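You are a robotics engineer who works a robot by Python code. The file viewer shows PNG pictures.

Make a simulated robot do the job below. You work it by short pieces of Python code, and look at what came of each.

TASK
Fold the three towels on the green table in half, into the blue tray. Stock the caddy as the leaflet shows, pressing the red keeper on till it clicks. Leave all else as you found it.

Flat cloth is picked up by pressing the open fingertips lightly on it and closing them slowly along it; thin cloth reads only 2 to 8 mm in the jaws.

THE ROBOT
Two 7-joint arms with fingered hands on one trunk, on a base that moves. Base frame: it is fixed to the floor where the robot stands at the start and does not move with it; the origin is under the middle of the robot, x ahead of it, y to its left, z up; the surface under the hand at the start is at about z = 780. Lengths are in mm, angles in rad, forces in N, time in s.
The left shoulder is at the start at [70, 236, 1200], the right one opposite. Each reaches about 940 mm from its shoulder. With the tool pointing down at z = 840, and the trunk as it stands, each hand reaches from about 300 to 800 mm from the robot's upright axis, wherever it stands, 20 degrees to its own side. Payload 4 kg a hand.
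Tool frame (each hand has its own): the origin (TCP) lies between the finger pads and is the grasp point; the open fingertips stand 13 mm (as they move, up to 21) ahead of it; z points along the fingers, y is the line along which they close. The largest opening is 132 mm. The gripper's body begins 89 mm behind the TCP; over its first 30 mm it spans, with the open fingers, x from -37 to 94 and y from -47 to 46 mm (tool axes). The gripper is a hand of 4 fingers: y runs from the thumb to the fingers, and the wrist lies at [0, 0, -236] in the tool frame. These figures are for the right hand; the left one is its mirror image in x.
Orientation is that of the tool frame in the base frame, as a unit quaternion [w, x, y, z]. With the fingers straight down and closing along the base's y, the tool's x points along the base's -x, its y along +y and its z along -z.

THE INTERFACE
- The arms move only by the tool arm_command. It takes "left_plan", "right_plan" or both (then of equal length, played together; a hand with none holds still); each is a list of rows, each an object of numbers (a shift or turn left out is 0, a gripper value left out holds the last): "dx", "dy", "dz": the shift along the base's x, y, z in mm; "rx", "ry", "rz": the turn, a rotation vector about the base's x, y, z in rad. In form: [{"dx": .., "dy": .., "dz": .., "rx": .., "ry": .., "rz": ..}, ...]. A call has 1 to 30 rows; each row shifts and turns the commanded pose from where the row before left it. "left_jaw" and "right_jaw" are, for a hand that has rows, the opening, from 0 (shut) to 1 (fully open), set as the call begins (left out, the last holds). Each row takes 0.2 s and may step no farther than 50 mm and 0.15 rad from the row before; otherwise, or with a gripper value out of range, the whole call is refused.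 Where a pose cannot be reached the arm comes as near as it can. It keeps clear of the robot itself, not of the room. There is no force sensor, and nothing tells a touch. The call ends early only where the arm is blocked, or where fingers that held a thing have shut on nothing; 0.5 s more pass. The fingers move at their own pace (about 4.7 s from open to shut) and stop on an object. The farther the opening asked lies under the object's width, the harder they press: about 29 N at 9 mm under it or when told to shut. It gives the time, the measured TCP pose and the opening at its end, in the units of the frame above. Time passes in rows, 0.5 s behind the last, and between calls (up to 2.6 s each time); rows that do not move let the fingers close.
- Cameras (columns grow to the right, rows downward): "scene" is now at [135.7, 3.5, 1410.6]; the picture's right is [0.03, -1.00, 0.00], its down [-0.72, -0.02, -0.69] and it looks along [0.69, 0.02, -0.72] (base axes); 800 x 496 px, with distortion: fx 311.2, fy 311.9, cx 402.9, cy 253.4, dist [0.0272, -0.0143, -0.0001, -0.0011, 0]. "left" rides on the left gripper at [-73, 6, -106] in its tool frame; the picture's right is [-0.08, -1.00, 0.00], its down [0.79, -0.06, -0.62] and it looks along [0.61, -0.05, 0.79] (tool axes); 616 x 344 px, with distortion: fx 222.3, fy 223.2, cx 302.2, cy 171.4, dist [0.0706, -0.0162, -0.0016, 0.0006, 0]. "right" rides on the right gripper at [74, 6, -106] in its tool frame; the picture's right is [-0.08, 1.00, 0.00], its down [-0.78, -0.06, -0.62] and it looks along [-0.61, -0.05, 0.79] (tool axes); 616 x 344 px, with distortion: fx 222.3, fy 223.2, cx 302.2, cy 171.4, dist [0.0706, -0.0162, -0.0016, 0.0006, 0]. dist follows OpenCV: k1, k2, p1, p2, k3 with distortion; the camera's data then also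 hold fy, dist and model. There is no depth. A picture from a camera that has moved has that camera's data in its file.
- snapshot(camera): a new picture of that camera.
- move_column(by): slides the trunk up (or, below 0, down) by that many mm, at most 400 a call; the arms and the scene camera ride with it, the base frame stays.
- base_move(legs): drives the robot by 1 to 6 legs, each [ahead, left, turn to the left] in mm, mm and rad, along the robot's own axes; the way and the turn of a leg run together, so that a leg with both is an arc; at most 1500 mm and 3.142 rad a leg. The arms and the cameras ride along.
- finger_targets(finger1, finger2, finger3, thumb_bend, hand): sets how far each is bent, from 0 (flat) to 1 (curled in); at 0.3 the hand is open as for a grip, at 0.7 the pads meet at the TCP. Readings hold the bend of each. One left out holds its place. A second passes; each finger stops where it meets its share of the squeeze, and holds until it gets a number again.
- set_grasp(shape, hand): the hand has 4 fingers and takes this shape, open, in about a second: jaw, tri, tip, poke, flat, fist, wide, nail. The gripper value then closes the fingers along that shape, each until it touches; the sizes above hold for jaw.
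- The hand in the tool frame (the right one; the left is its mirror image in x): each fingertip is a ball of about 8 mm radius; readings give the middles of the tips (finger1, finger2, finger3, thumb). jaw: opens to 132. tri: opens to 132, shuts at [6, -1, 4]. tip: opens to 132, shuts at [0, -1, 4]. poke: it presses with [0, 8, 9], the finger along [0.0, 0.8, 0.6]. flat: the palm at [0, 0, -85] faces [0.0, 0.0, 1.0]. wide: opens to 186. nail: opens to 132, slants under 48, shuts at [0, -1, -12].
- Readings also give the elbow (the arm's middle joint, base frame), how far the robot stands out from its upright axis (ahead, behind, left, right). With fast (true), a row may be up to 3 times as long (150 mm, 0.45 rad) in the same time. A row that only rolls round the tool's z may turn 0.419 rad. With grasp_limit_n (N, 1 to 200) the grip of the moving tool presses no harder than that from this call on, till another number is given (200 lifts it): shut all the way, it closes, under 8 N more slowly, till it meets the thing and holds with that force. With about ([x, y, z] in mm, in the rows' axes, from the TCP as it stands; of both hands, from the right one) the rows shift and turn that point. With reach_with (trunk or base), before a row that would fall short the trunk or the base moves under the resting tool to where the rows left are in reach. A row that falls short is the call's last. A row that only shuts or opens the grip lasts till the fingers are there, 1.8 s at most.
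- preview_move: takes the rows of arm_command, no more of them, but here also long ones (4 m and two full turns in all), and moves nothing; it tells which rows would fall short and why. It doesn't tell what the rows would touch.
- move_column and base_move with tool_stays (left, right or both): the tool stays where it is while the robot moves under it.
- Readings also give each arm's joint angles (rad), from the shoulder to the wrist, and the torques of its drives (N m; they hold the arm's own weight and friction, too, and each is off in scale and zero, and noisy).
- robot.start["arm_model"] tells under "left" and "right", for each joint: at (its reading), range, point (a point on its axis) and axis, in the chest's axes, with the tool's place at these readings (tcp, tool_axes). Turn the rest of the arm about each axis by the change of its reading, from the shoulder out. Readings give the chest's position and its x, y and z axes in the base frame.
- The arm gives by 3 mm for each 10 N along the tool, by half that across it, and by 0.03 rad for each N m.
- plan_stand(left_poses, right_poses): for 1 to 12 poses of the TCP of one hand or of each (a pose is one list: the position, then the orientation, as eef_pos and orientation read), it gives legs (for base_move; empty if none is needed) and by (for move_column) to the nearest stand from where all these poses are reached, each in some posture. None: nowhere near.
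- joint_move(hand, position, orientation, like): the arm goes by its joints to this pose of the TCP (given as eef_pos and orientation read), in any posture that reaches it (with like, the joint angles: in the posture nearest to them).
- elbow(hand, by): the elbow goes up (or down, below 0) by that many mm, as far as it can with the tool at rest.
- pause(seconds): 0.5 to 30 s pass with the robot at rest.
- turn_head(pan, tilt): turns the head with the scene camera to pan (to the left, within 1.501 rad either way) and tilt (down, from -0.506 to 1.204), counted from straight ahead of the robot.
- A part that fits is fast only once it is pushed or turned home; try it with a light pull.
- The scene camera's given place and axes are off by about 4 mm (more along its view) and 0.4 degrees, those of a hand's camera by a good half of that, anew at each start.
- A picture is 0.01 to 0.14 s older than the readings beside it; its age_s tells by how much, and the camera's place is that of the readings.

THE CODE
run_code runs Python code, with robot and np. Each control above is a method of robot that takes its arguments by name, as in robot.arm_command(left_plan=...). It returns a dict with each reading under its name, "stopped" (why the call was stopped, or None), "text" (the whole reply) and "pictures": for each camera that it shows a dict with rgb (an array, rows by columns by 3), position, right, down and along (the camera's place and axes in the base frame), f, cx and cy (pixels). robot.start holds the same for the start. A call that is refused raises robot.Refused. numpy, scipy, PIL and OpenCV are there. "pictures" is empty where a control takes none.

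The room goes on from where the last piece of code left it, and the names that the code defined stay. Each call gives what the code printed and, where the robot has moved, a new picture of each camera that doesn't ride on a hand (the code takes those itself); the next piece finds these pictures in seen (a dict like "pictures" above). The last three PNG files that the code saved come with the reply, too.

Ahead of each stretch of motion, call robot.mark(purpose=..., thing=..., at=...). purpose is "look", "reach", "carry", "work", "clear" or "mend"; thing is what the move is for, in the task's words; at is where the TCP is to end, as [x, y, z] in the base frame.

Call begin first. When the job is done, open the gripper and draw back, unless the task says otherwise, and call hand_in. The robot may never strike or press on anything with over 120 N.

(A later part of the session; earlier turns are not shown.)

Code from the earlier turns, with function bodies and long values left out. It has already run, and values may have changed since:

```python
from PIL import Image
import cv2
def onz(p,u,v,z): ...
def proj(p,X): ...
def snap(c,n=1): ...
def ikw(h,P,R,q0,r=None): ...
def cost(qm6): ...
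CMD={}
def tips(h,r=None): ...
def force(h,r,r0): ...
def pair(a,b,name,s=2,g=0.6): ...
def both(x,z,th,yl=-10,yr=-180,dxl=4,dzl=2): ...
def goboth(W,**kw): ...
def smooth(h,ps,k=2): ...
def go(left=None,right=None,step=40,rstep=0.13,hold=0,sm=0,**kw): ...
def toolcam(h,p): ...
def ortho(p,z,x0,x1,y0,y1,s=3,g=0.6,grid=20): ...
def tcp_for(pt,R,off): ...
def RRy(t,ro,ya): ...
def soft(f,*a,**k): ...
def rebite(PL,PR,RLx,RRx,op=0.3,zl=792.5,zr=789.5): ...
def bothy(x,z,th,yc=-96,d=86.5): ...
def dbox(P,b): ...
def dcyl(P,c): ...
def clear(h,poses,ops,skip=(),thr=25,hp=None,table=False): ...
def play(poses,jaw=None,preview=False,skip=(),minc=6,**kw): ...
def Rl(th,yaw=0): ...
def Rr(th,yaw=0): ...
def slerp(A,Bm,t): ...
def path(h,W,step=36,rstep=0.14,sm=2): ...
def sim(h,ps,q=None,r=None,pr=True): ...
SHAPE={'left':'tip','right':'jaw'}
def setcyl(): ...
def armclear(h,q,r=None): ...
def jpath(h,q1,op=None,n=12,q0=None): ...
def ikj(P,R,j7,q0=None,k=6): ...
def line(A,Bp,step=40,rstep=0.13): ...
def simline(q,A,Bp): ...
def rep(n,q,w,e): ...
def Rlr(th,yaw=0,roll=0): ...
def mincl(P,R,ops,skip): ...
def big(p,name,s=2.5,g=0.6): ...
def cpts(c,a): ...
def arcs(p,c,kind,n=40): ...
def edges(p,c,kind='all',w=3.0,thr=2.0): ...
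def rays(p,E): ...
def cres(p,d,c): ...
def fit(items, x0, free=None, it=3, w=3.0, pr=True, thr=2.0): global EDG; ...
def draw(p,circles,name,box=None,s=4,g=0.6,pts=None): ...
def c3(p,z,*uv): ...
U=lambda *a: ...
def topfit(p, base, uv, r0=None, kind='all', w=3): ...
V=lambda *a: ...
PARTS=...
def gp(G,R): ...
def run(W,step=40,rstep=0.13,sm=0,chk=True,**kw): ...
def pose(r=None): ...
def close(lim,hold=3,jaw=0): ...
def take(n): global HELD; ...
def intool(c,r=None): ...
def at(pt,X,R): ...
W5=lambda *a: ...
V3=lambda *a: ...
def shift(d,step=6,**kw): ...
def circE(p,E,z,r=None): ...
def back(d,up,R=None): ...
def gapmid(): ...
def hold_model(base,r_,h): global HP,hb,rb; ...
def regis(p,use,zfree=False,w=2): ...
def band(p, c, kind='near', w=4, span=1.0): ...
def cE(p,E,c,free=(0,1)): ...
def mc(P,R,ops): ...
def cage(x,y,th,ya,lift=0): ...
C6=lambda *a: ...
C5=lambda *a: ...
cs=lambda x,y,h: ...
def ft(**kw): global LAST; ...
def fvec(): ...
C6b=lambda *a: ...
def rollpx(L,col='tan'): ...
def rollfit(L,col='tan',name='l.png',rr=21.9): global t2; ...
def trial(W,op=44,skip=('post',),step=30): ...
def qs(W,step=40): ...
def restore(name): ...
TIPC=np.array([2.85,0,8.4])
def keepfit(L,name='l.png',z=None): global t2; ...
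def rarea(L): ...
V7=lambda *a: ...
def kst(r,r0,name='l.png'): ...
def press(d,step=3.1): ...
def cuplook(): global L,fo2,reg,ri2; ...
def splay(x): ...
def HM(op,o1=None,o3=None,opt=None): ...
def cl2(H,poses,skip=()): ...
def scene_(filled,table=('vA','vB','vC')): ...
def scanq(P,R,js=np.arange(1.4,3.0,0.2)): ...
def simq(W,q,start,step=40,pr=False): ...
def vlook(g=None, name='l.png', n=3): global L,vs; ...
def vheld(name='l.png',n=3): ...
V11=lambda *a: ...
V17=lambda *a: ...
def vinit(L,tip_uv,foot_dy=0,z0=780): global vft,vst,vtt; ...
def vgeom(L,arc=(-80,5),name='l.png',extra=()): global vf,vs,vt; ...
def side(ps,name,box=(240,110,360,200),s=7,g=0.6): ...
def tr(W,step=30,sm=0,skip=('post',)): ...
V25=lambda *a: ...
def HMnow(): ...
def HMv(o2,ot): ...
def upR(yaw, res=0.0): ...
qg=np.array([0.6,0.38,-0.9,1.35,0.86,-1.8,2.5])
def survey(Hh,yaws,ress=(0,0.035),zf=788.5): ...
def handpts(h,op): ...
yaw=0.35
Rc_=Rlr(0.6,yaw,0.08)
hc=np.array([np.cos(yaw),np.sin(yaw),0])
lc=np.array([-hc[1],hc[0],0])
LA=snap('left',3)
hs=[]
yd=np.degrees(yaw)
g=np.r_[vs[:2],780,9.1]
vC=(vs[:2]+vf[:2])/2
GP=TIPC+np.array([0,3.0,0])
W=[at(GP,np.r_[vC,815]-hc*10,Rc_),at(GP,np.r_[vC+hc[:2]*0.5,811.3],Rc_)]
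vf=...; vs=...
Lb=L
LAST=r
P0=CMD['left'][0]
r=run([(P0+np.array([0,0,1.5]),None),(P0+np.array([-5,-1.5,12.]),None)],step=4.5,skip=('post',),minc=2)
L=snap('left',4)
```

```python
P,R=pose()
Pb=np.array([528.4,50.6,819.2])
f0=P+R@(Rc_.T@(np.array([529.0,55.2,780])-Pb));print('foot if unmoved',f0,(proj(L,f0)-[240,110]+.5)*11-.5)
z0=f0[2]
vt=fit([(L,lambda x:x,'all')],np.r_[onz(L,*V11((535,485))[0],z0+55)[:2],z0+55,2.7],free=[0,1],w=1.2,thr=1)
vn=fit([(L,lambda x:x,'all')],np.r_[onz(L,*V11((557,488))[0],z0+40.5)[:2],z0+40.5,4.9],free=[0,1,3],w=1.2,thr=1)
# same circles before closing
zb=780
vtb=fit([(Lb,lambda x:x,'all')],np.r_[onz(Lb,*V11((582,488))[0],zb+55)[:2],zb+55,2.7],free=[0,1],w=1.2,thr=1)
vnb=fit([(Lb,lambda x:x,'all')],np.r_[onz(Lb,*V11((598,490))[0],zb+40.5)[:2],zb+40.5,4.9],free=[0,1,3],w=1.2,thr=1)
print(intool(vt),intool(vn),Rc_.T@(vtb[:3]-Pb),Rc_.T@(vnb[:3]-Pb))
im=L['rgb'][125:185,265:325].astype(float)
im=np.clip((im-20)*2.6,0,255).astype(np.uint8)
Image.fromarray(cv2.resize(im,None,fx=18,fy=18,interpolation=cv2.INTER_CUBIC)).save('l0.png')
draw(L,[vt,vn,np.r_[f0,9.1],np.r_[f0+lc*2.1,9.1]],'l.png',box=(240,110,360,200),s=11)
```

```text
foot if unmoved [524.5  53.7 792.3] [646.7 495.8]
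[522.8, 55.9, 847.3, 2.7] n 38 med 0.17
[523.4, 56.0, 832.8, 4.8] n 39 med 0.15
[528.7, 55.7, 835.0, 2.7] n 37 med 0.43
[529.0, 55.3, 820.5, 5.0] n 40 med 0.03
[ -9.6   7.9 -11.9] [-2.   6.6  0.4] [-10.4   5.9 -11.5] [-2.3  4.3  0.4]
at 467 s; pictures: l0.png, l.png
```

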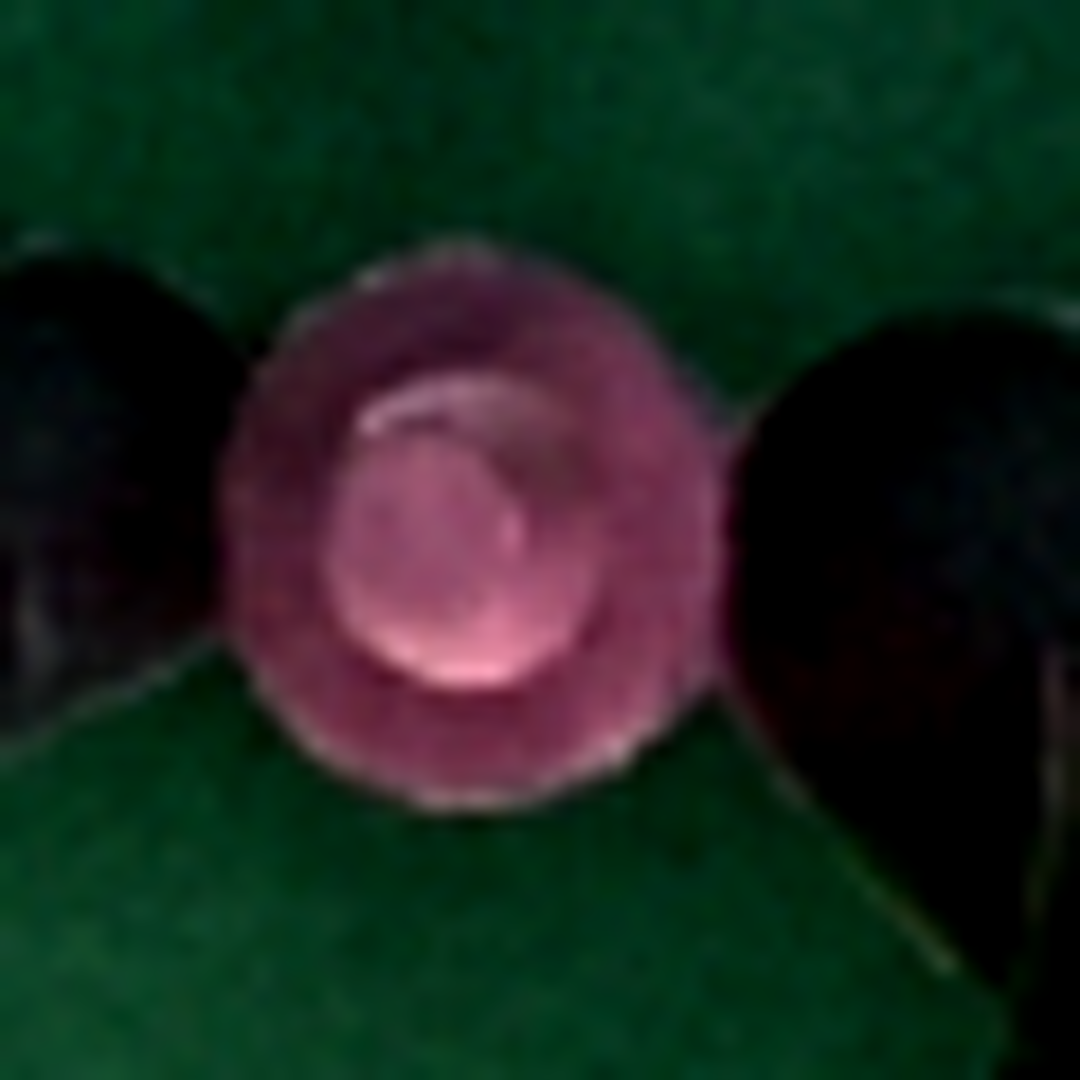

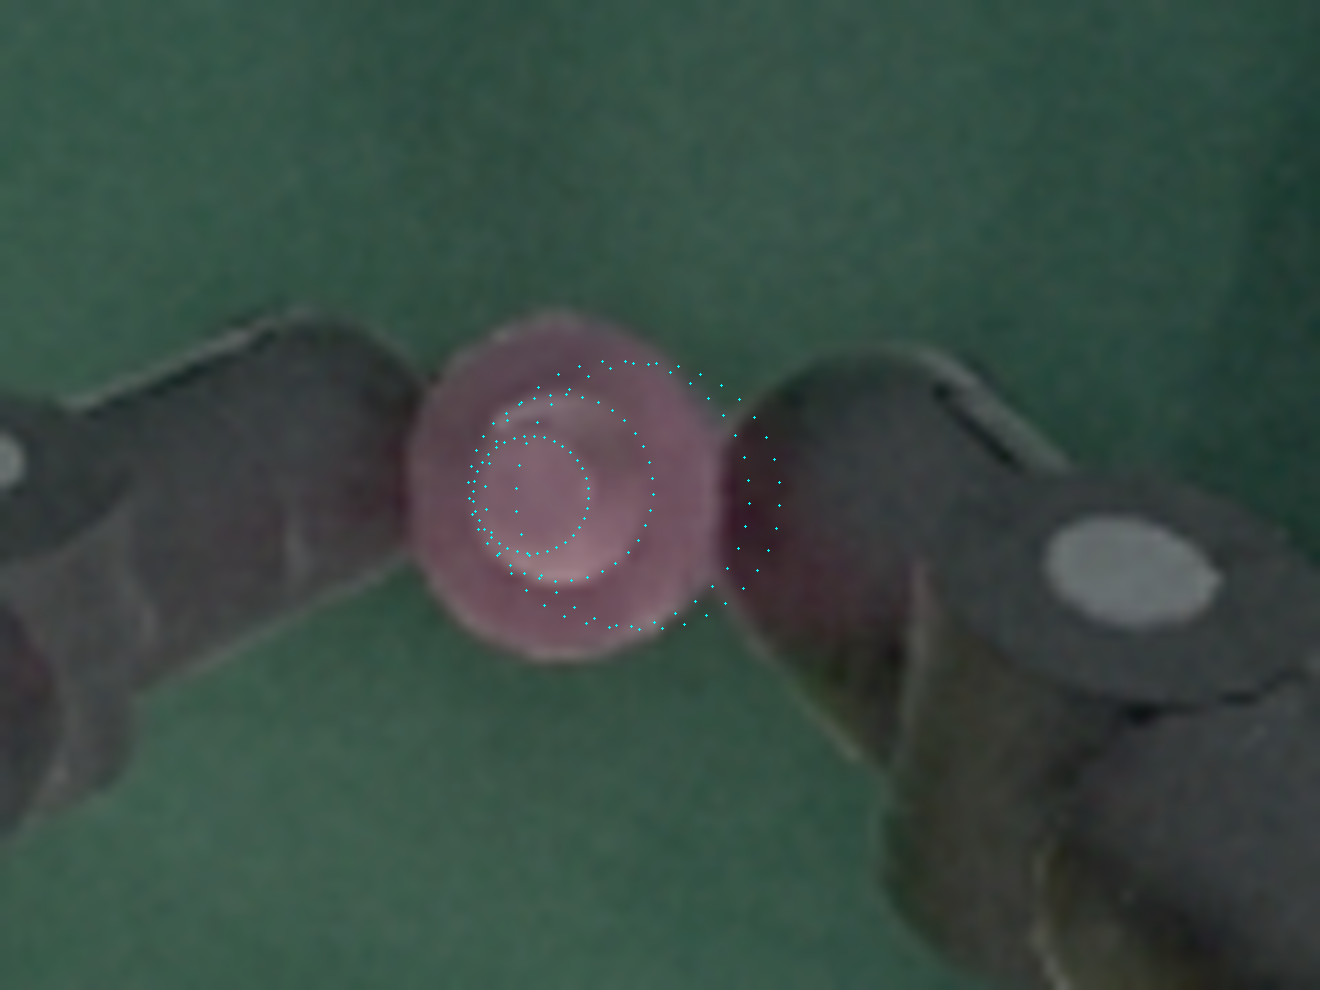

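```python
vft=intool(f0+lc*2.2);vtt=intool(f0+lc*2.2+[0,0,55]);vst=intool(f0+lc*2.2+[0,0,40])
HP=[np.r_[vft+(vtt-vft)*t,9.1 if t<0.75 else 4] for t in(0.17,0.3,0.45,0.6,0.72,0.9)]
HCUR=HMv(25,4)
Rd=Rlr(0.6,0.55,0.08);hd=np.array([np.cos(0.55),np.sin(0.55),0]);H3=np.array([502.0,-160.5])
W=[at(vft,[495,50,800],Rc_),at(vft,[462,28,805],Rc_),at(vft,[455,-30,809],Rlr(0.6,0.4,0.08)),at(vft,[458,-120,811],Rlr(0.6,0.48,0.08)),at(vft,[468,-165,811],Rd),at(vft,np.r_[H3,811]-hd*24,Rd)]
tr(W,step=24,sm=1)
```

```text
{} {'caddy': (6.2, 57), 'cup': (16.9, 21)} mg 0.16 [0.67, 0.27, -1.15, 1.3, 0.9, -1.81, 2.56] 14
at 467 s; pictures: none, as the robot has not moved
```

```python
r=run(W,step=24,sm=1,skip=('post',),minc=4)
print(r['left_bend'],r['left_fingertips'])
LH=L=snap('left',4);P,R=pose()
h3=fit([(L,lambda x:x,'all')],np.r_[H3,804,10],free=[0,1],w=2)
def vtop(L):
    P,R=pose()
    vt=fit([(L,lambda x:x,'all')],np.r_[P+R@vtt,2.7],free=[0,1],w=1.2,thr=1)
    vn=fit([(L,lambda x:x,'all')],np.r_[P+R@vst+[0,0,.5],4.9],free=[0,1],w=1.2,thr=1)
    print(intool(vt),intool(vn),'foot',(P+R@vft).round(1));return vt,vn,np.r_[P+R@vft,9.1]
draw(L,list(vtop(L))+[h3],'l.png',box=(240,90,360,190),s=11)
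big(L,'l0.png',2.5)
```

```text
clearance left {'caddy': (6.2, 41, [15.0, 4.0, 26.0])}
t 470.7 [482.7, -180.1, 849.9] err [-0.3 -0.6 -0.3] [-0.003, 0.003, 0.002] open 104.1 q [0.67, 0.28, -1.15, 1.33, 0.89, -1.82, 2.58] chest 1331.1
[0.0, 0.62, 0.0, 0.69] [[-23.5, 103.9, -13.2], [0.3, 20.5, 7.7], [22.7, 104.4, -13.4], [-0.3, -12.3, 4.3]]
[503.0, -160.4, 804.0, 10.0] n 39 med 0.15
[481.2, -173.4, 865.7, 2.7] n 39 med 0.22
[481.0, -173.4, 851.2, 4.9] n 40 med 0.13
[-10.3   7.7 -11.4] [-2.1  6.7  0.5] foot [ 481.1 -173.7  810.7]
at 471 s; pictures: scene, l.png, l0.png
```

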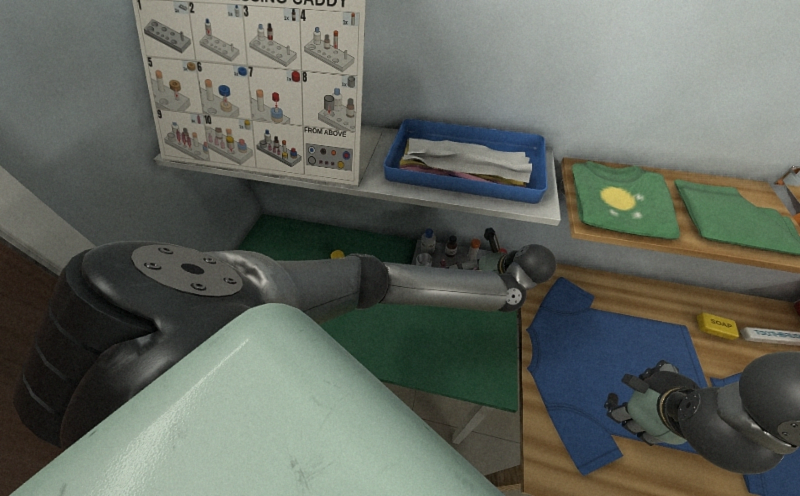

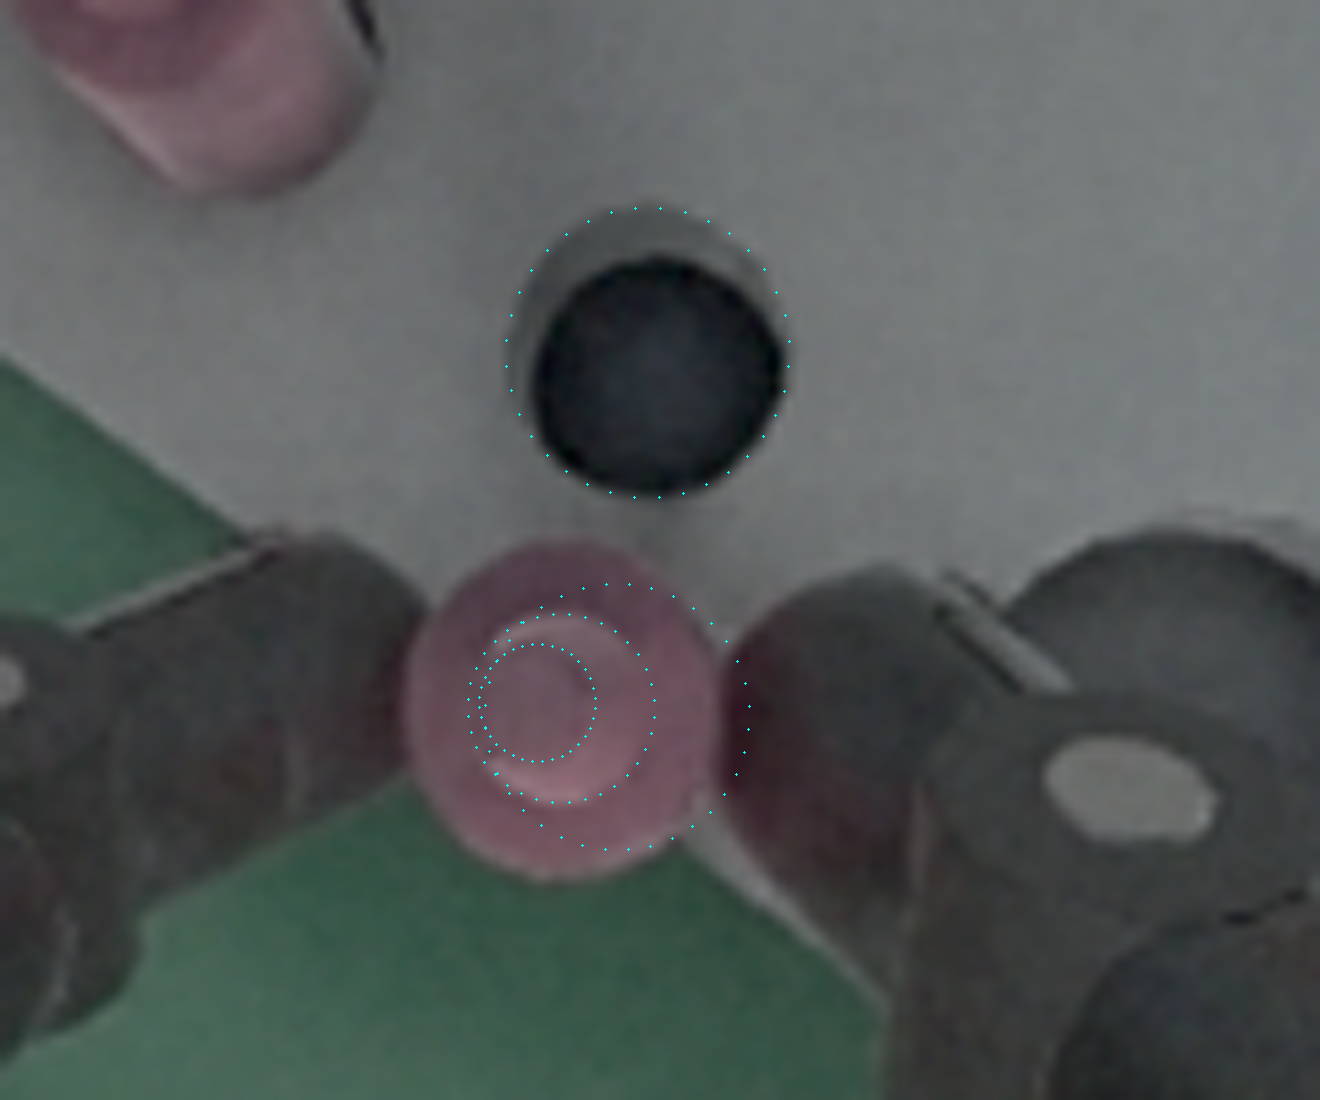

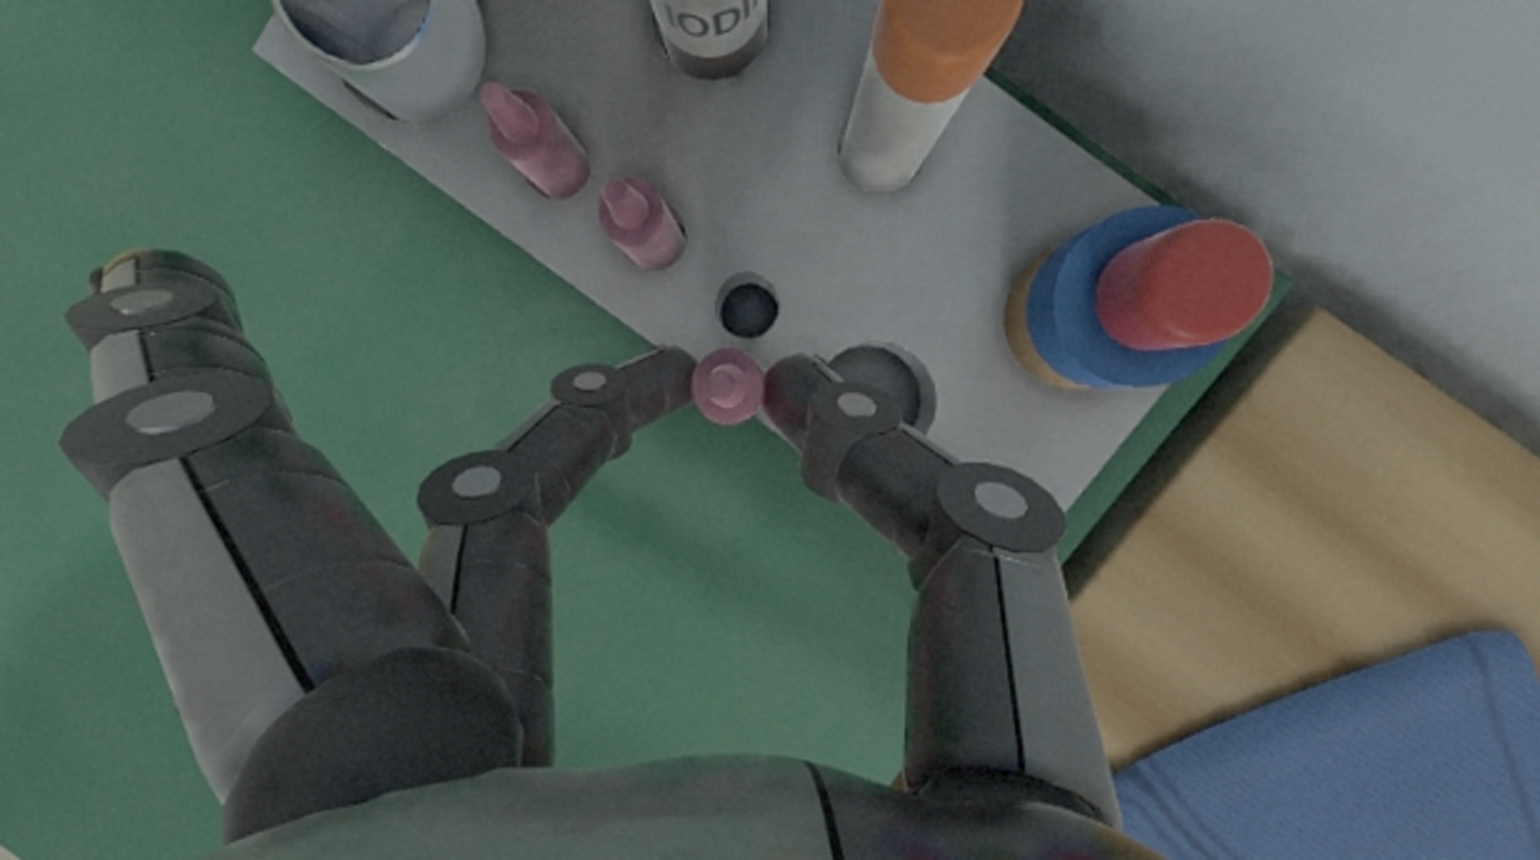

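```python
H3=h3[:2].copy()
v2s=fit([(L,lambda x:x,[(-70,-200+360)])],np.r_[503,-124.3,826.5,9.1],free=[0,1],w=2)
r=run([at(vft,[503.1,-160.2,808.5],Rd)],step=9,skip=('post','caddy'),minc=4)
L=snap('left',4)
v2h=fit([(L,lambda x:x,[(-70,-200+360)])],v2s,free=[0,1],w=2)
draw(L,list(vtop(L))+[h3,v2h],'l.png',box=(220,90,360,190),s=10)
```

```text
[502.7, -124.5, 826.5, 9.1] n 25 med 0.28
  clearance left {'v2': (10.9, 8, [3.0, 20.0, 9.0]), 'v2n': (12.2, 8, [3.0, 20.0, 9.0])}
t 471.6 [504.4, -167.0, 847.4] err [-0.2 -0.3 -0.3] [-0.006, 0.005, 0.001] open 104.1 q [0.65, 0.28, -1.07, 1.29, 0.88, -1.76, 2.52] chest 1331.1
[503.0, -124.5, 826.5, 9.1] n 25 med 0.26
[502.8, -160.4, 863.2, 2.7] n 38 med 0.21
[502.6, -160.4, 848.7, 4.9] n 40 med 0.09
[-10.2   7.7 -11.5] [-2.   6.6  0.4] foot [ 502.7 -160.7  808.2]
at 472 s; pictures: scene, l.png
```

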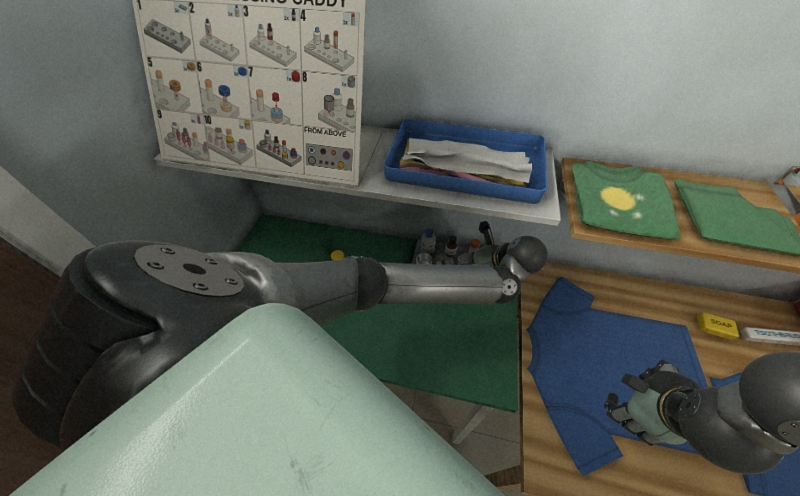

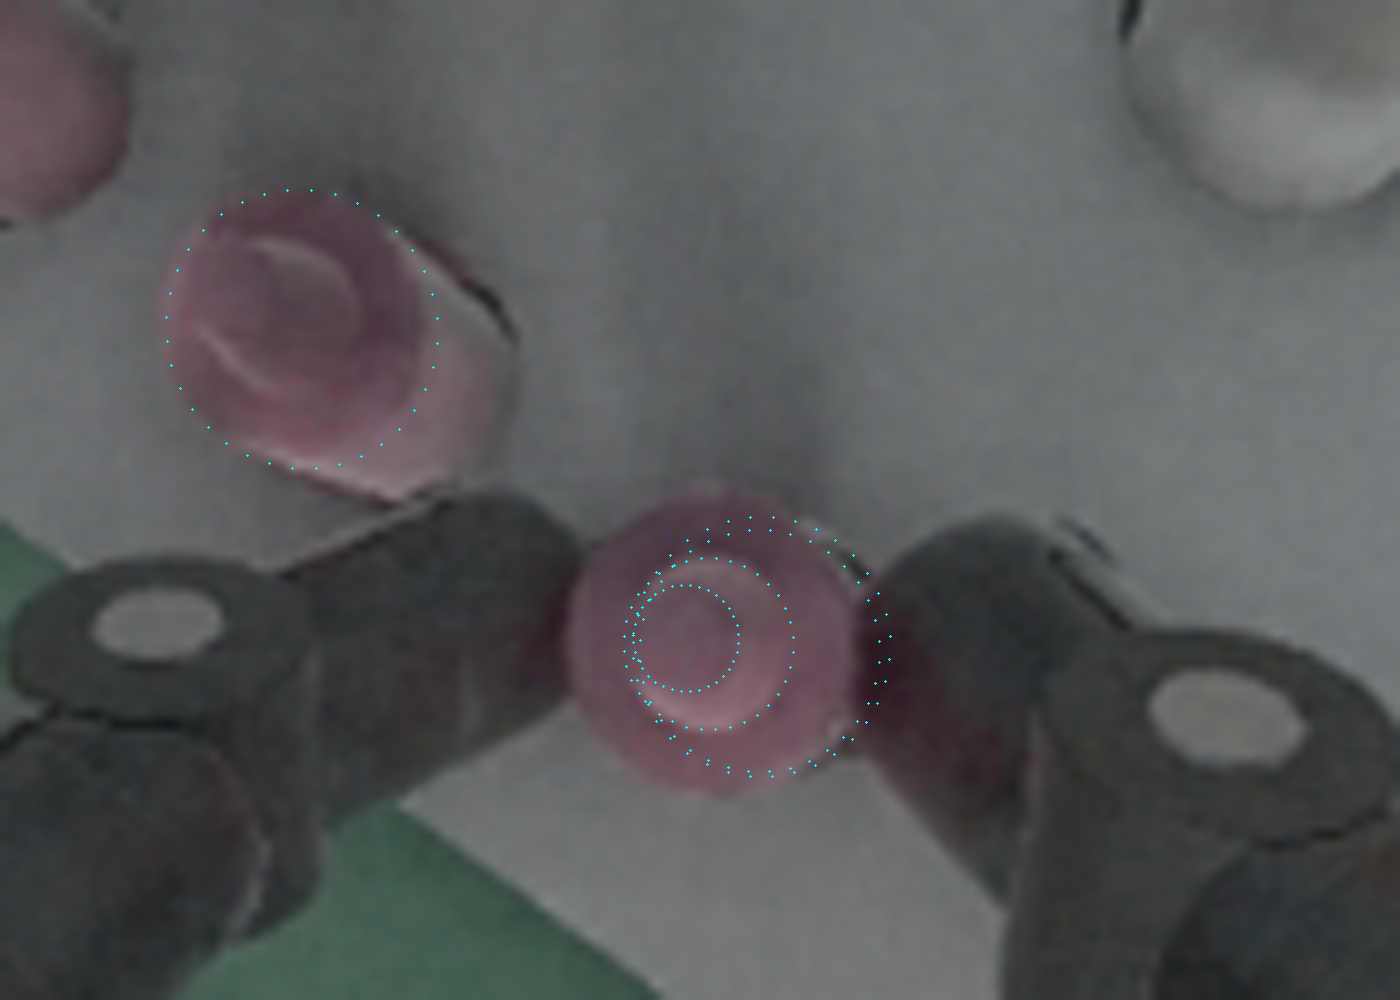

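```python
r0=LAST
robot.mark(purpose='carry',thing='third pink vial into the caddy',at=[505,-167,829])
r=run([at(vft,[503.5,-160.1,806],Rd),at(vft,[503.5,-160.1,797],Rd)],step=3,skip=('post','caddy'),minc=3)
print(force('left',r,r0),r['left_bend'],r['left_fingertips'])
L=snap('left',4)
draw(L,list(vtop(L)),'l.png',box=(220,90,360,190),s=10)
```

```text
clearance left {'v2': (6.9, 10, [3.0, 20.0, 9.0]), 'v2n': (11.7, 11, [3.0, 26.0, 2.0])}
t 472.6 [505.8, -167.3, 836.2] err [ 0.8 -0.7  0. ] [-0.003, 0.003, 0.002] open 104.1 q [0.63, 0.26, -1.05, 1.26, 0.87, -1.72, 2.52] chest 1331.1
[-0.1  1.3  0.7] [0.0, 0.62, 0.0, 0.69] [[-23.5, 103.9, -13.2], [0.3, 20.5, 7.7], [22.7, 104.4, -13.4], [-0.3, -12.3, 4.3]]
[504.1, -160.6, 852.0, 2.7] n 40 med 0.20
[503.9, -160.6, 837.5, 4.9] n 40 med 0.13
[-10.2   7.8 -11.5] [-1.9  6.8  0.4] foot [ 504.2 -160.9  797. ]
at 473 s; pictures: scene, l.png
```

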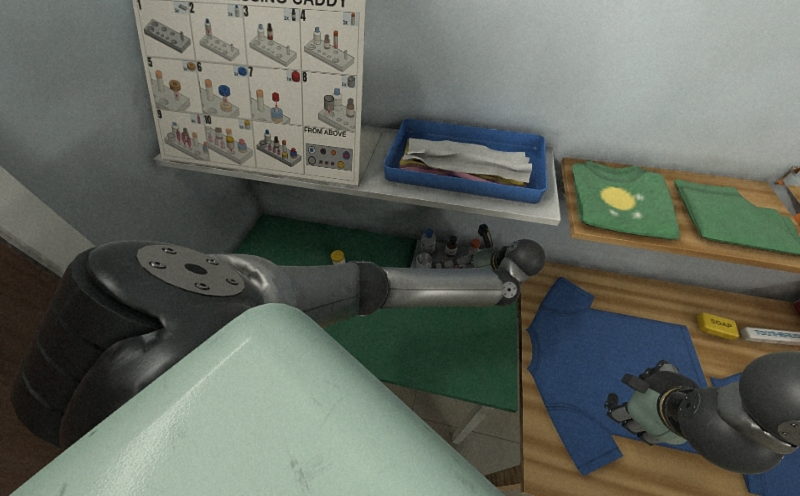

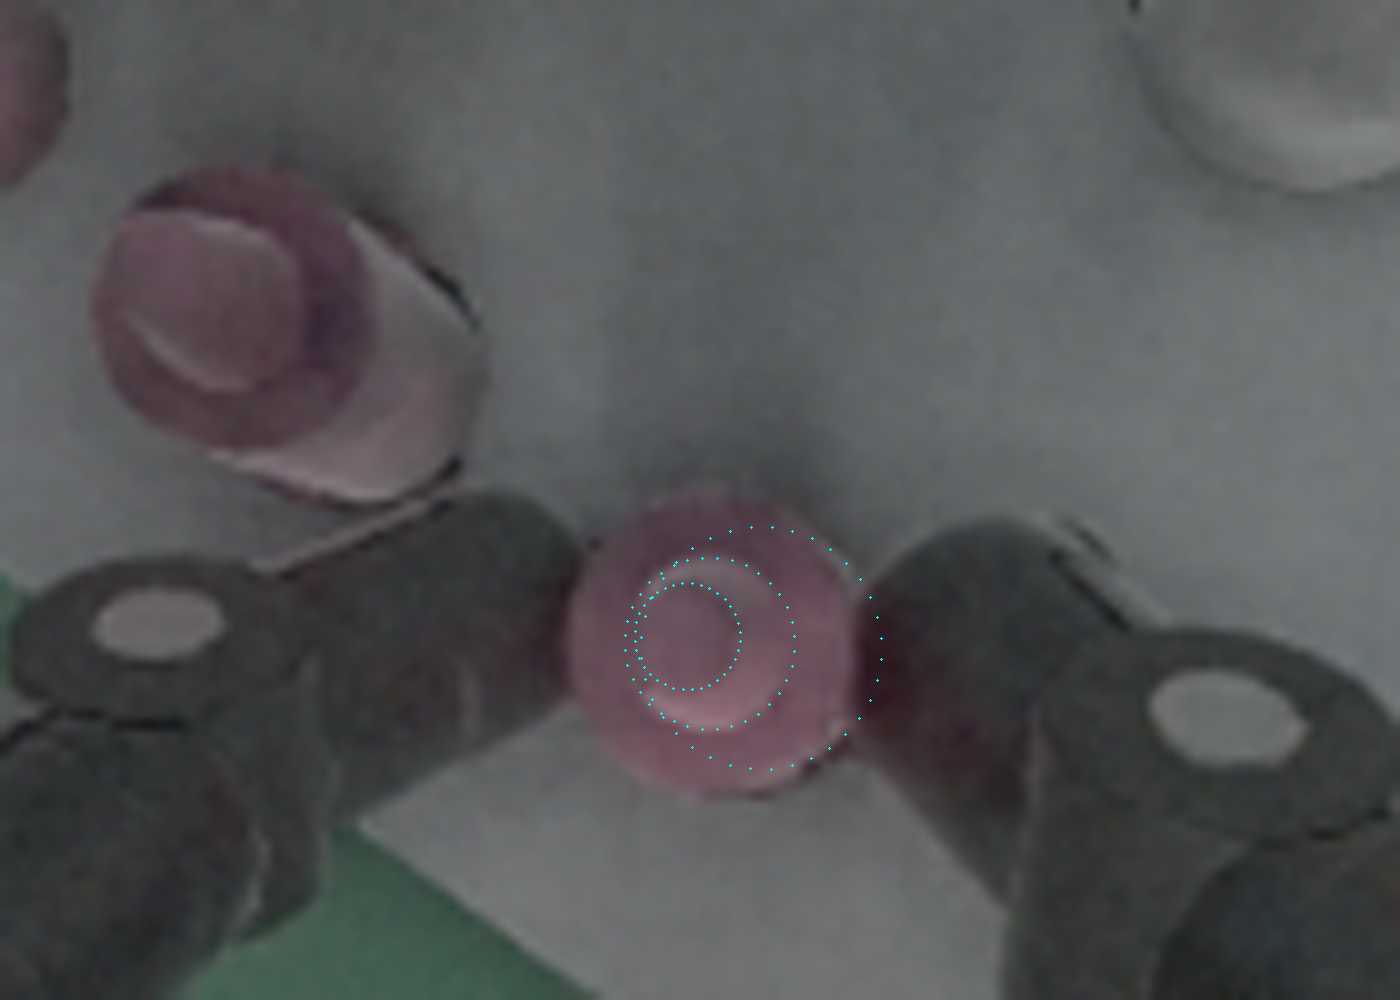

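```python
r=run([at(vft,[503.2,-160.0,789.2],Rd)],step=3,skip=('post','caddy'),minc=3)
print(force('left',r,r0),r['left_bend'])
L0=snap('left',3)
robot.mark(purpose='clear',thing='third pink vial',at=[465,-175,850])
r=ft(finger2=0.595,thumb_bend=0.61)
L=snap('left',3)
side([L0,L],'l.png')
```

```text
clearance left {'v2': (6.6, 5, [3.0, 26.0, 2.0]), 'v2n': (11.7, 3, [3.0, 26.0, 2.0])}
t 473.5 [504.7, -167.3, 828.0] err [ 0.  -0.8 -0.4] [-0.003, 0.003, 0.002] open 104.1 q [0.62, 0.25, -1.04, 1.24, 0.87, -1.7, 2.52] chest 1331.1
[-0.4  1.5  1.2] [0.0, 0.62, 0.0, 0.69]
t 474.8 open 111.9 [0.0, 0.6, 0.0, 0.63] [[-23.5, 103.9, -13.2], [0.3, 24.2, 5.5], [22.7, 104.4, -13.4], [1.0, -19.8, 3.1]] None
at 475 s; pictures: scene, l.png
```

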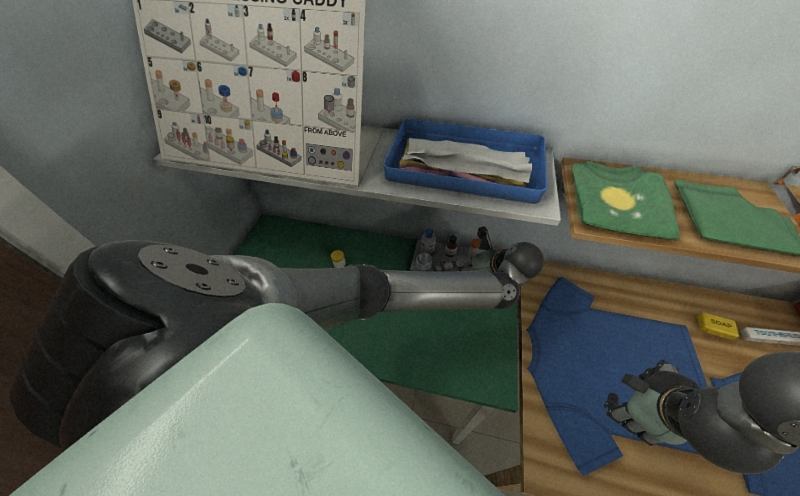

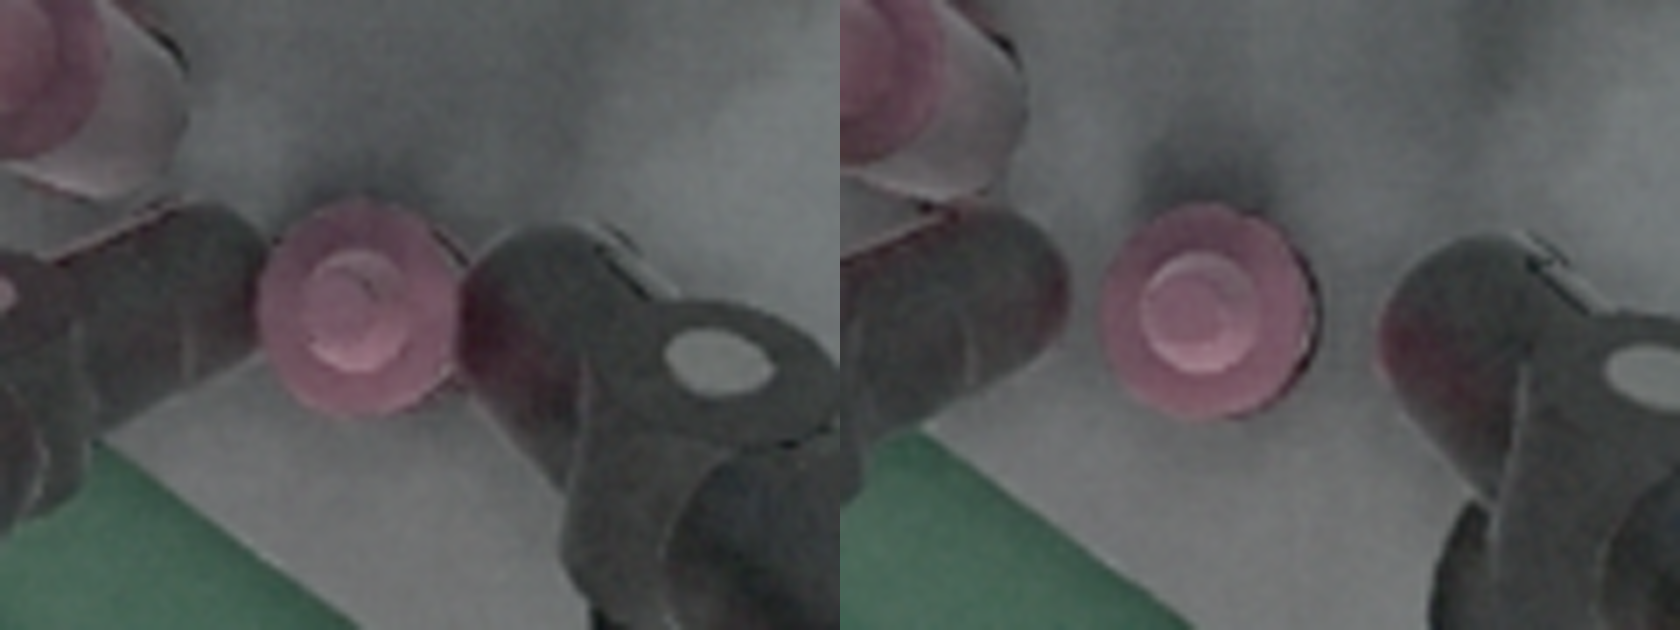

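```python
HP=[];PARTS['v3']=(503.2,-160.4,9.1,56,787);setcyl()
HJ=np.array([501.3,-209.6])
for nm,Hg,Hop in(('jaw',HM(36,14,14),HM(41,22,22,44)),('two',HM(36,'s','s'),HM(44,'s','s',46))):
  for th in(0.45,0.52,0.6):
    for yaw in(0.2,0.35,0.5,0.65):
        R_=Rlr(th,yaw,0.03);ps=[at(TIPC,np.r_[HJ,z+31],R_) for z in(789,799,809)]
        q,e=ikw('left',*ps[0],qg);q2,e2=ikw('left',*ps[2],q)
        c=clear('left',ps,[0],('post',),thr=14,hp=Hg);c2=clear('left',ps[:1],[0],('post',),thr=14,hp=Hop)
        a=armclear('left',q2)
        print(nm,th,yaw,{k:v[0] for k,v in c.items()},'open',{k:v[0] for k,v in c2.items()},{k:v for k,v in a.items() if v<25},q2.round(2).tolist(),round(e2,1))
```

```text
jaw 0.45 0.2 {'caddy': -2.9, 'v3': 3.5, 'v3n': 3.3} open {'caddy': -2.8, 'v3': 2.4, 'v3n': 0.8} {'shelf': 13, 'br4': 16} [0.49, 0.18, -0.72, 1.39, 0.69, -1.58, 2.18] 0.0
jaw 0.45 0.35 {'caddy': -2.8, 'v3': 8.0, 'v3n': 2.6} open {'caddy': -2.3, 'v3': 5.9, 'v3n': 0.5} {'shelf': 13, 'shelf2': 17, 'br4': 12} [0.55, 0.17, -0.78, 1.32, 0.75, -1.63, 2.3] 0.0
jaw 0.45 0.5 {'caddy': -2.6, 'v3': 7.2, 'v3n': 4.2, 'shelf2': 10.1, 'br4': 11.4} open {'caddy': -1.6, 'tan': 13.2, 'blue': 12.2, 'v3': 4.3, 'v3n': 2.8} {'shelf': 13, 'shelf2': 6, 'br4': 7} [0.6, 0.15, -0.83, 1.24, 0.8, -1.68, 2.42] 0.0
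jaw 0.45 0.65 {'caddy': -2.5, 'tan': 12.9, 'blue': 11.8, 'v3': 6.3, 'v3n': 7.0, 'shelf2': 1.6, 'br4': 7.9} open {'caddy': -1.1, 'tan': 9.8, 'blue': 8.8, 'v3': 4.0, 'v3n': 5.2} {'shelf': 13, 'shelf2': -3, 'br3': 24, 'br4': 4, 'bw4': 16} [0.65, 0.12, -0.86, 1.14, 0.84, -1.73, 2.52] 0.0
jaw 0.52 0.2 {'caddy': -4.3, 'v3': 4.0, 'v3n': 3.8} open {'caddy': -4.3, 'v3': 3.0, 'v3n': 1.3} {'shelf': 23} [0.5, 0.23, -0.81, 1.41, 0.72, -1.55, 2.24] 0.0
jaw 0.52 0.35 {'caddy': -4.3, 'v3': 8.7, 'v3n': 3.9} open {'caddy': -3.9, 'v3': 6.6, 'v3n': 1.9} {'shelf': 22, 'shelf2': 20} [0.57, 0.21, -0.89, 1.33, 0.77, -1.62, 2.37] 0.0
jaw 0.52 0.5 {'caddy': -4.1, 'v3': 8.1, 'v3n': 6.0, 'shelf2': 11.7} open {'caddy': -3.1, 'tan': 13.2, 'blue': 12.3, 'v3': 5.4, 'v3n': 4.2} {'shelf': 21, 'shelf2': 8, 'br4': 23} [0.62, 0.18, -0.93, 1.24, 0.81, -1.68, 2.48] 0.0
jaw 0.52 0.65 {'caddy': -4.0, 'tan': 12.9, 'blue': 12.0, 'v3': 7.6, 'v3n': 8.3, 'shelf2': 4.0} open {'caddy': -2.5, 'tan': 9.8, 'blue': 8.9, 'v3': 5.4, 'v3n': 6.6} {'shelf': 21, 'shelf2': 0, 'br4': 20, 'bw4': 18} [0.67, 0.13, -0.95, 1.14, 0.84, -1.73, 2.58] 0.0
jaw 0.6 0.2 {'caddy': -5.9, 'v3': 4.6, 'v3n': 4.5} open {'caddy': -5.8, 'v3': 3.6, 'v3n': 2.2} {} [0.53, 0.27, -0.94, 1.43, 0.75, -1.53, 2.32] 0.0
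jaw 0.6 0.35 {'caddy': -5.9, 'v3': 9.0, 'v3n': 5.4} open {'caddy': -5.7, 'v3': 7.6, 'v3n': 3.6} {} [0.6, 0.24, -1.01, 1.34, 0.8, -1.61, 2.45] 0.0
jaw 0.6 0.5 {'caddy': -5.8, 'v3': 9.3, 'v3n': 8.0} open {'caddy': -4.8, 'tan': 13.2, 'blue': 12.3, 'v3': 6.7, 'v3n': 5.6} {'shelf2': 16} [0.66, 0.2, -1.05, 1.23, 0.83, -1.68, 2.55] 0.0
jaw 0.6 0.65 {'caddy': -5.7, 'tan': 12.9, 'blue': 12.0, 'v3': 9.0, 'v3n': 9.9, 'shelf2': 12.4} open {'caddy': -4.1, 'tan': 9.8, 'blue': 8.9, 'v3': 6.5, 'v3n': 8.4} {'shelf2': 8} [0.7, 0.14, -1.07, 1.12, 0.85, -1.74, 2.65] 0.0
two 0.45 0.2 {'caddy': 4.5, 'v1n': 9.1, 'v2n': 8.7, 'v3': 3.5, 'v3n': 7.9} open {'caddy': 4.3, 'v1n': 9.1, 'v2n': 8.7, 'v3': 1.9, 'v3n': 6.3} {'shelf': 13, 'br4': 16} [0.49, 0.18, -0.72, 1.39, 0.69, -1.58, 2.18] 0.0
two 0.45 0.35 {'caddy': 4.5, 'v3': 8.4, 'v3n': 13.2} open {'caddy': 4.3, 'v3': 6.5, 'v3n': 11.6} {'shelf': 13, 'shelf2': 17, 'br4': 12} [0.55, 0.17, -0.78, 1.32, 0.75, -1.63, 2.3] 0.0
two 0.45 0.5 {'caddy': 4.5, 'v3': 12.6, 'shelf2': 10.1, 'br4': 11.4} open {'caddy': 4.3, 'tan': 12.6, 'blue': 11.6, 'v3': 10.9} {'shelf': 13, 'shelf2': 6, 'br4': 7} [0.6, 0.15, -0.83, 1.24, 0.8, -1.68, 2.42] 0.0
two 0.45 0.65 {'caddy': 4.5, 'tan': 12.9, 'blue': 11.8, 'shelf2': 1.6, 'br4': 7.9} open {'caddy': 4.3, 'tan': 9.0, 'blue': 8.1} {'shelf': 13, 'shelf2': -3, 'br3': 24, 'br4': 4, 'bw4': 16} [0.65, 0.12, -0.86, 1.14, 0.84, -1.73, 2.52] 0.0
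two 0.52 0.2 {'caddy': 4.5, 'v1n': 10.6, 'v2n': 9.6, 'v3': 4.0, 'v3n': 8.7} open {'caddy': 4.3, 'v1n': 10.6, 'v2n': 9.6, 'v3': 2.3, 'v3n': 7.0} {'shelf': 23} [0.5, 0.23, -0.81, 1.41, 0.72, -1.55, 2.24] 0.0
two 0.52 0.35 {'caddy': 4.5, 'v3': 8.7, 'v3n': 13.8} open {'caddy': 4.3, 'v3': 6.8, 'v3n': 11.9} {'shelf': 22, 'shelf2': 20} [0.57, 0.21, -0.89, 1.33, 0.77, -1.62, 2.37] 0.0
two 0.52 0.5 {'caddy': 4.5, 'v3': 12.9, 'shelf2': 11.7} open {'caddy': 4.3, 'tan': 12.6, 'blue': 11.7, 'v3': 10.8} {'shelf': 21, 'shelf2': 8, 'br4': 23} [0.62, 0.18, -0.93, 1.24, 0.81, -1.68, 2.48] 0.0
two 0.52 0.65 {'caddy': 4.5, 'tan': 12.9, 'blue': 12.0, 'shelf2': 4.0} open {'caddy': 4.3, 'tan': 9.0, 'blue': 8.1} {'shelf': 21, 'shelf2': 0, 'br4': 20, 'bw4': 18} [0.67, 0.13, -0.95, 1.14, 0.84, -1.73, 2.58] 0.0
two 0.6 0.2 {'caddy': 4.5, 'v1n': 12.3, 'v2n': 10.8, 'v3': 4.6, 'v3n': 9.4} open {'caddy': 4.3, 'v1n': 12.3, 'v2n': 10.8, 'v3': 2.6, 'v3n': 7.7} {} [0.53, 0.27, -0.94, 1.43, 0.75, -1.53, 2.32] 0.0
two 0.6 0.35 {'caddy': 4.5, 'v3': 9.0} open {'caddy': 4.3, 'v3': 7.1, 'v3n': 12.2} {} [0.6, 0.24, -1.01, 1.34, 0.8, -1.61, 2.45] 0.0
two 0.6 0.5 {'caddy': 4.5, 'v3': 12.8} open {'caddy': 4.3, 'tan': 12.6, 'blue': 11.7, 'v3': 10.8} {'shelf2': 16} [0.66, 0.2, -1.05, 1.23, 0.83, -1.68, 2.55] 0.0
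two 0.6 0.65 {'caddy': 4.5, 'tan': 12.9, 'blue': 12.0, 'shelf2': 12.4} open {'caddy': 4.3, 'tan': 9.0, 'blue': 8.1} {'shelf2': 8} [0.7, 0.14, -1.07, 1.12, 0.85, -1.74, 2.65] 0.0
at 475 s; pictures: none, as the robot has not moved
```

```python
print({k:v for k,v in LAST.items() if k.startswith('left') and 'joint' not in k})
print(LAST['text'][:1500])
P,R=pose();lf=np.array([-hd[1],hd[0],0])
HCUR=HMv(34,31)
jr=np.array([472.6,214.5])
W1=[(P-hd*12+lf*1.5+[0,0,7],Rd),(P-hd*28+lf*2+[0,0,17],Rd),(np.array([448,-160,853]),Rlr(0.56,0.45,0.06))]
tr(W1)
```

```text
{'left_eef_pos': [505.0, -167.3, 828.4], 'left_orientation': [0.272, -0.249, 0.922, 0.115], 'left_opening': 111.9, 'left_shape': 'fingers', 'left_bend': [0.0, 0.6, 0.0, 0.63], 'left_fingertips': [[-23.5, 103.9, -13.2], [0.3, 24.2, 5.5], [22.7, 104.4, -13.4], [1.0, -19.8, 3.1]], 'left_elbow': [237.0, 47.2, 1060.9]}
clock: 474.8
left_eef_pos: [505.0, -167.3, 828.4]
left_orientation: [0.272, -0.249, 0.922, 0.115]
left_opening: 111.9
left_shape: fingers
left_bend: [0.0, 0.6, 0.0, 0.63]
left_fingertips: [[-23.5, 103.9, -13.2], [0.3, 24.2, 5.5], [22.7, 104.4, -13.4], [1.0, -19.8, 3.1]]
left_joint angles: [0.62, 0.25, -1.037, 1.236, 0.873, -1.696, 2.515]
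left_joint torques: [16.3, 0.01, 1.27, 5.39, 0.42, 0.34, 0.11]
left_elbow: [237.0, 47.2, 1060.9]
right_eef_pos: [194.3, -445.3, 969.7]
right_orientation: [0.123, -0.506, 0.83, -0.2]
right_opening: 38.2
right_shape: jaw
right_bend: [0.58, 0.58, 0.58, 0.59]
right_fingertips: [[22.7, 27.1, 5.2], [0.2, 28.0, 5.3], [-22.3, 27.9, 6.5], [0.6, -28.8, 3.9]]
right_joint angles: [1.862, 0.576, -2.211, 2.309, -1.075, -0.599, 0.056]
right_joint torques: [19.28, -2.45, 5.73, -0.7, -0.03, -0.49, 0.13]
right_elbow: [-9.9, -611.9, 1401.0]
trunk travel left (down, up): [-811.0, 129.0]
robot x, y, heading: [-152.0, -83.5, -0.48]
stands out: [670.0, 290.0, 380.0, 480.0]
chest position: [-146.0, -86.7, 1331.1]
chest axes: [[0.8873, -0.4612, -0.0036], [0.4613, 0.8873, 0.0003], [0.003, -0.0019, 1.0]]
head pan, tilt: [0.7, 0.901]
{} {'caddy': (5.6, 0), 'v2': (7.6, 0), 'v2n': (12.7, 0), 'v3': (2.8, 0), 'v3n': (7.9, 0)} mg 0.17 [0.62, 0.4, -1.2, 1.55, 0.94, -1.84, 2.54] 4
at 475 s; pictures: none, as the robot has not moved
```

```python
r=run(W1,step=30,skip=('post','caddy'),minc=1.5)
LA=snap('left',3);big(LA,'l0.png',2.5)
Rj=Rlr(0.47,0.45,0.02);hj=np.array([np.cos(0.45),np.sin(0.45),0])
SHAPE['left']='jaw'
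W=[(np.array([436,-90,858]),Rlr(0.52,0.4,0.04)),(np.array([428,40,862]),Rlr(0.5,0.42,0.02)),(np.array([430,160,860]),Rj),at(TIPC,np.r_[jr,846]-hj*24,Rj)]
for op in(56,110):print(trial(W,op=op))
print(trial([W[-1],at(TIPC,np.r_[jr,832]-hj*5,Rj),at(TIPC,np.r_[jr,809.5],Rj)],op=56)[2:])
```

```text
clearance left {'v2': (7.6, 0, [3.0, 25.0, 9.0]), 'v2n': (12.7, 0, [3.0, 25.0, 9.0]), 'v3': (2.8, 0, [3.0, 25.0, 9.0]), 'v3n': (7.9, 0, [3.0, 25.0, 9.0])}
t 476.1 [447.8, -160.4, 852.7] err [-0.2 -0.4 -0.3] [0.002, -0.002, -0.002] open 115.8 q [0.62, 0.41, -1.22, 1.56, 0.94, -1.85, 2.55] chest 1331.3
({}, {}, np.float64(0.04), [-0.07, 0.13, 0.32, 1.92, 1.26, -1.42, 0.92])
({}, {}, np.float64(0.04), [-0.07, 0.13, 0.32, 1.92, 1.26, -1.42, 0.92])
(np.float64(0.17), [0.02, -0.04, 0.55, 1.81, 0.84, -1.27, 1.07])
at 476 s; pictures: scene, l0.png
```

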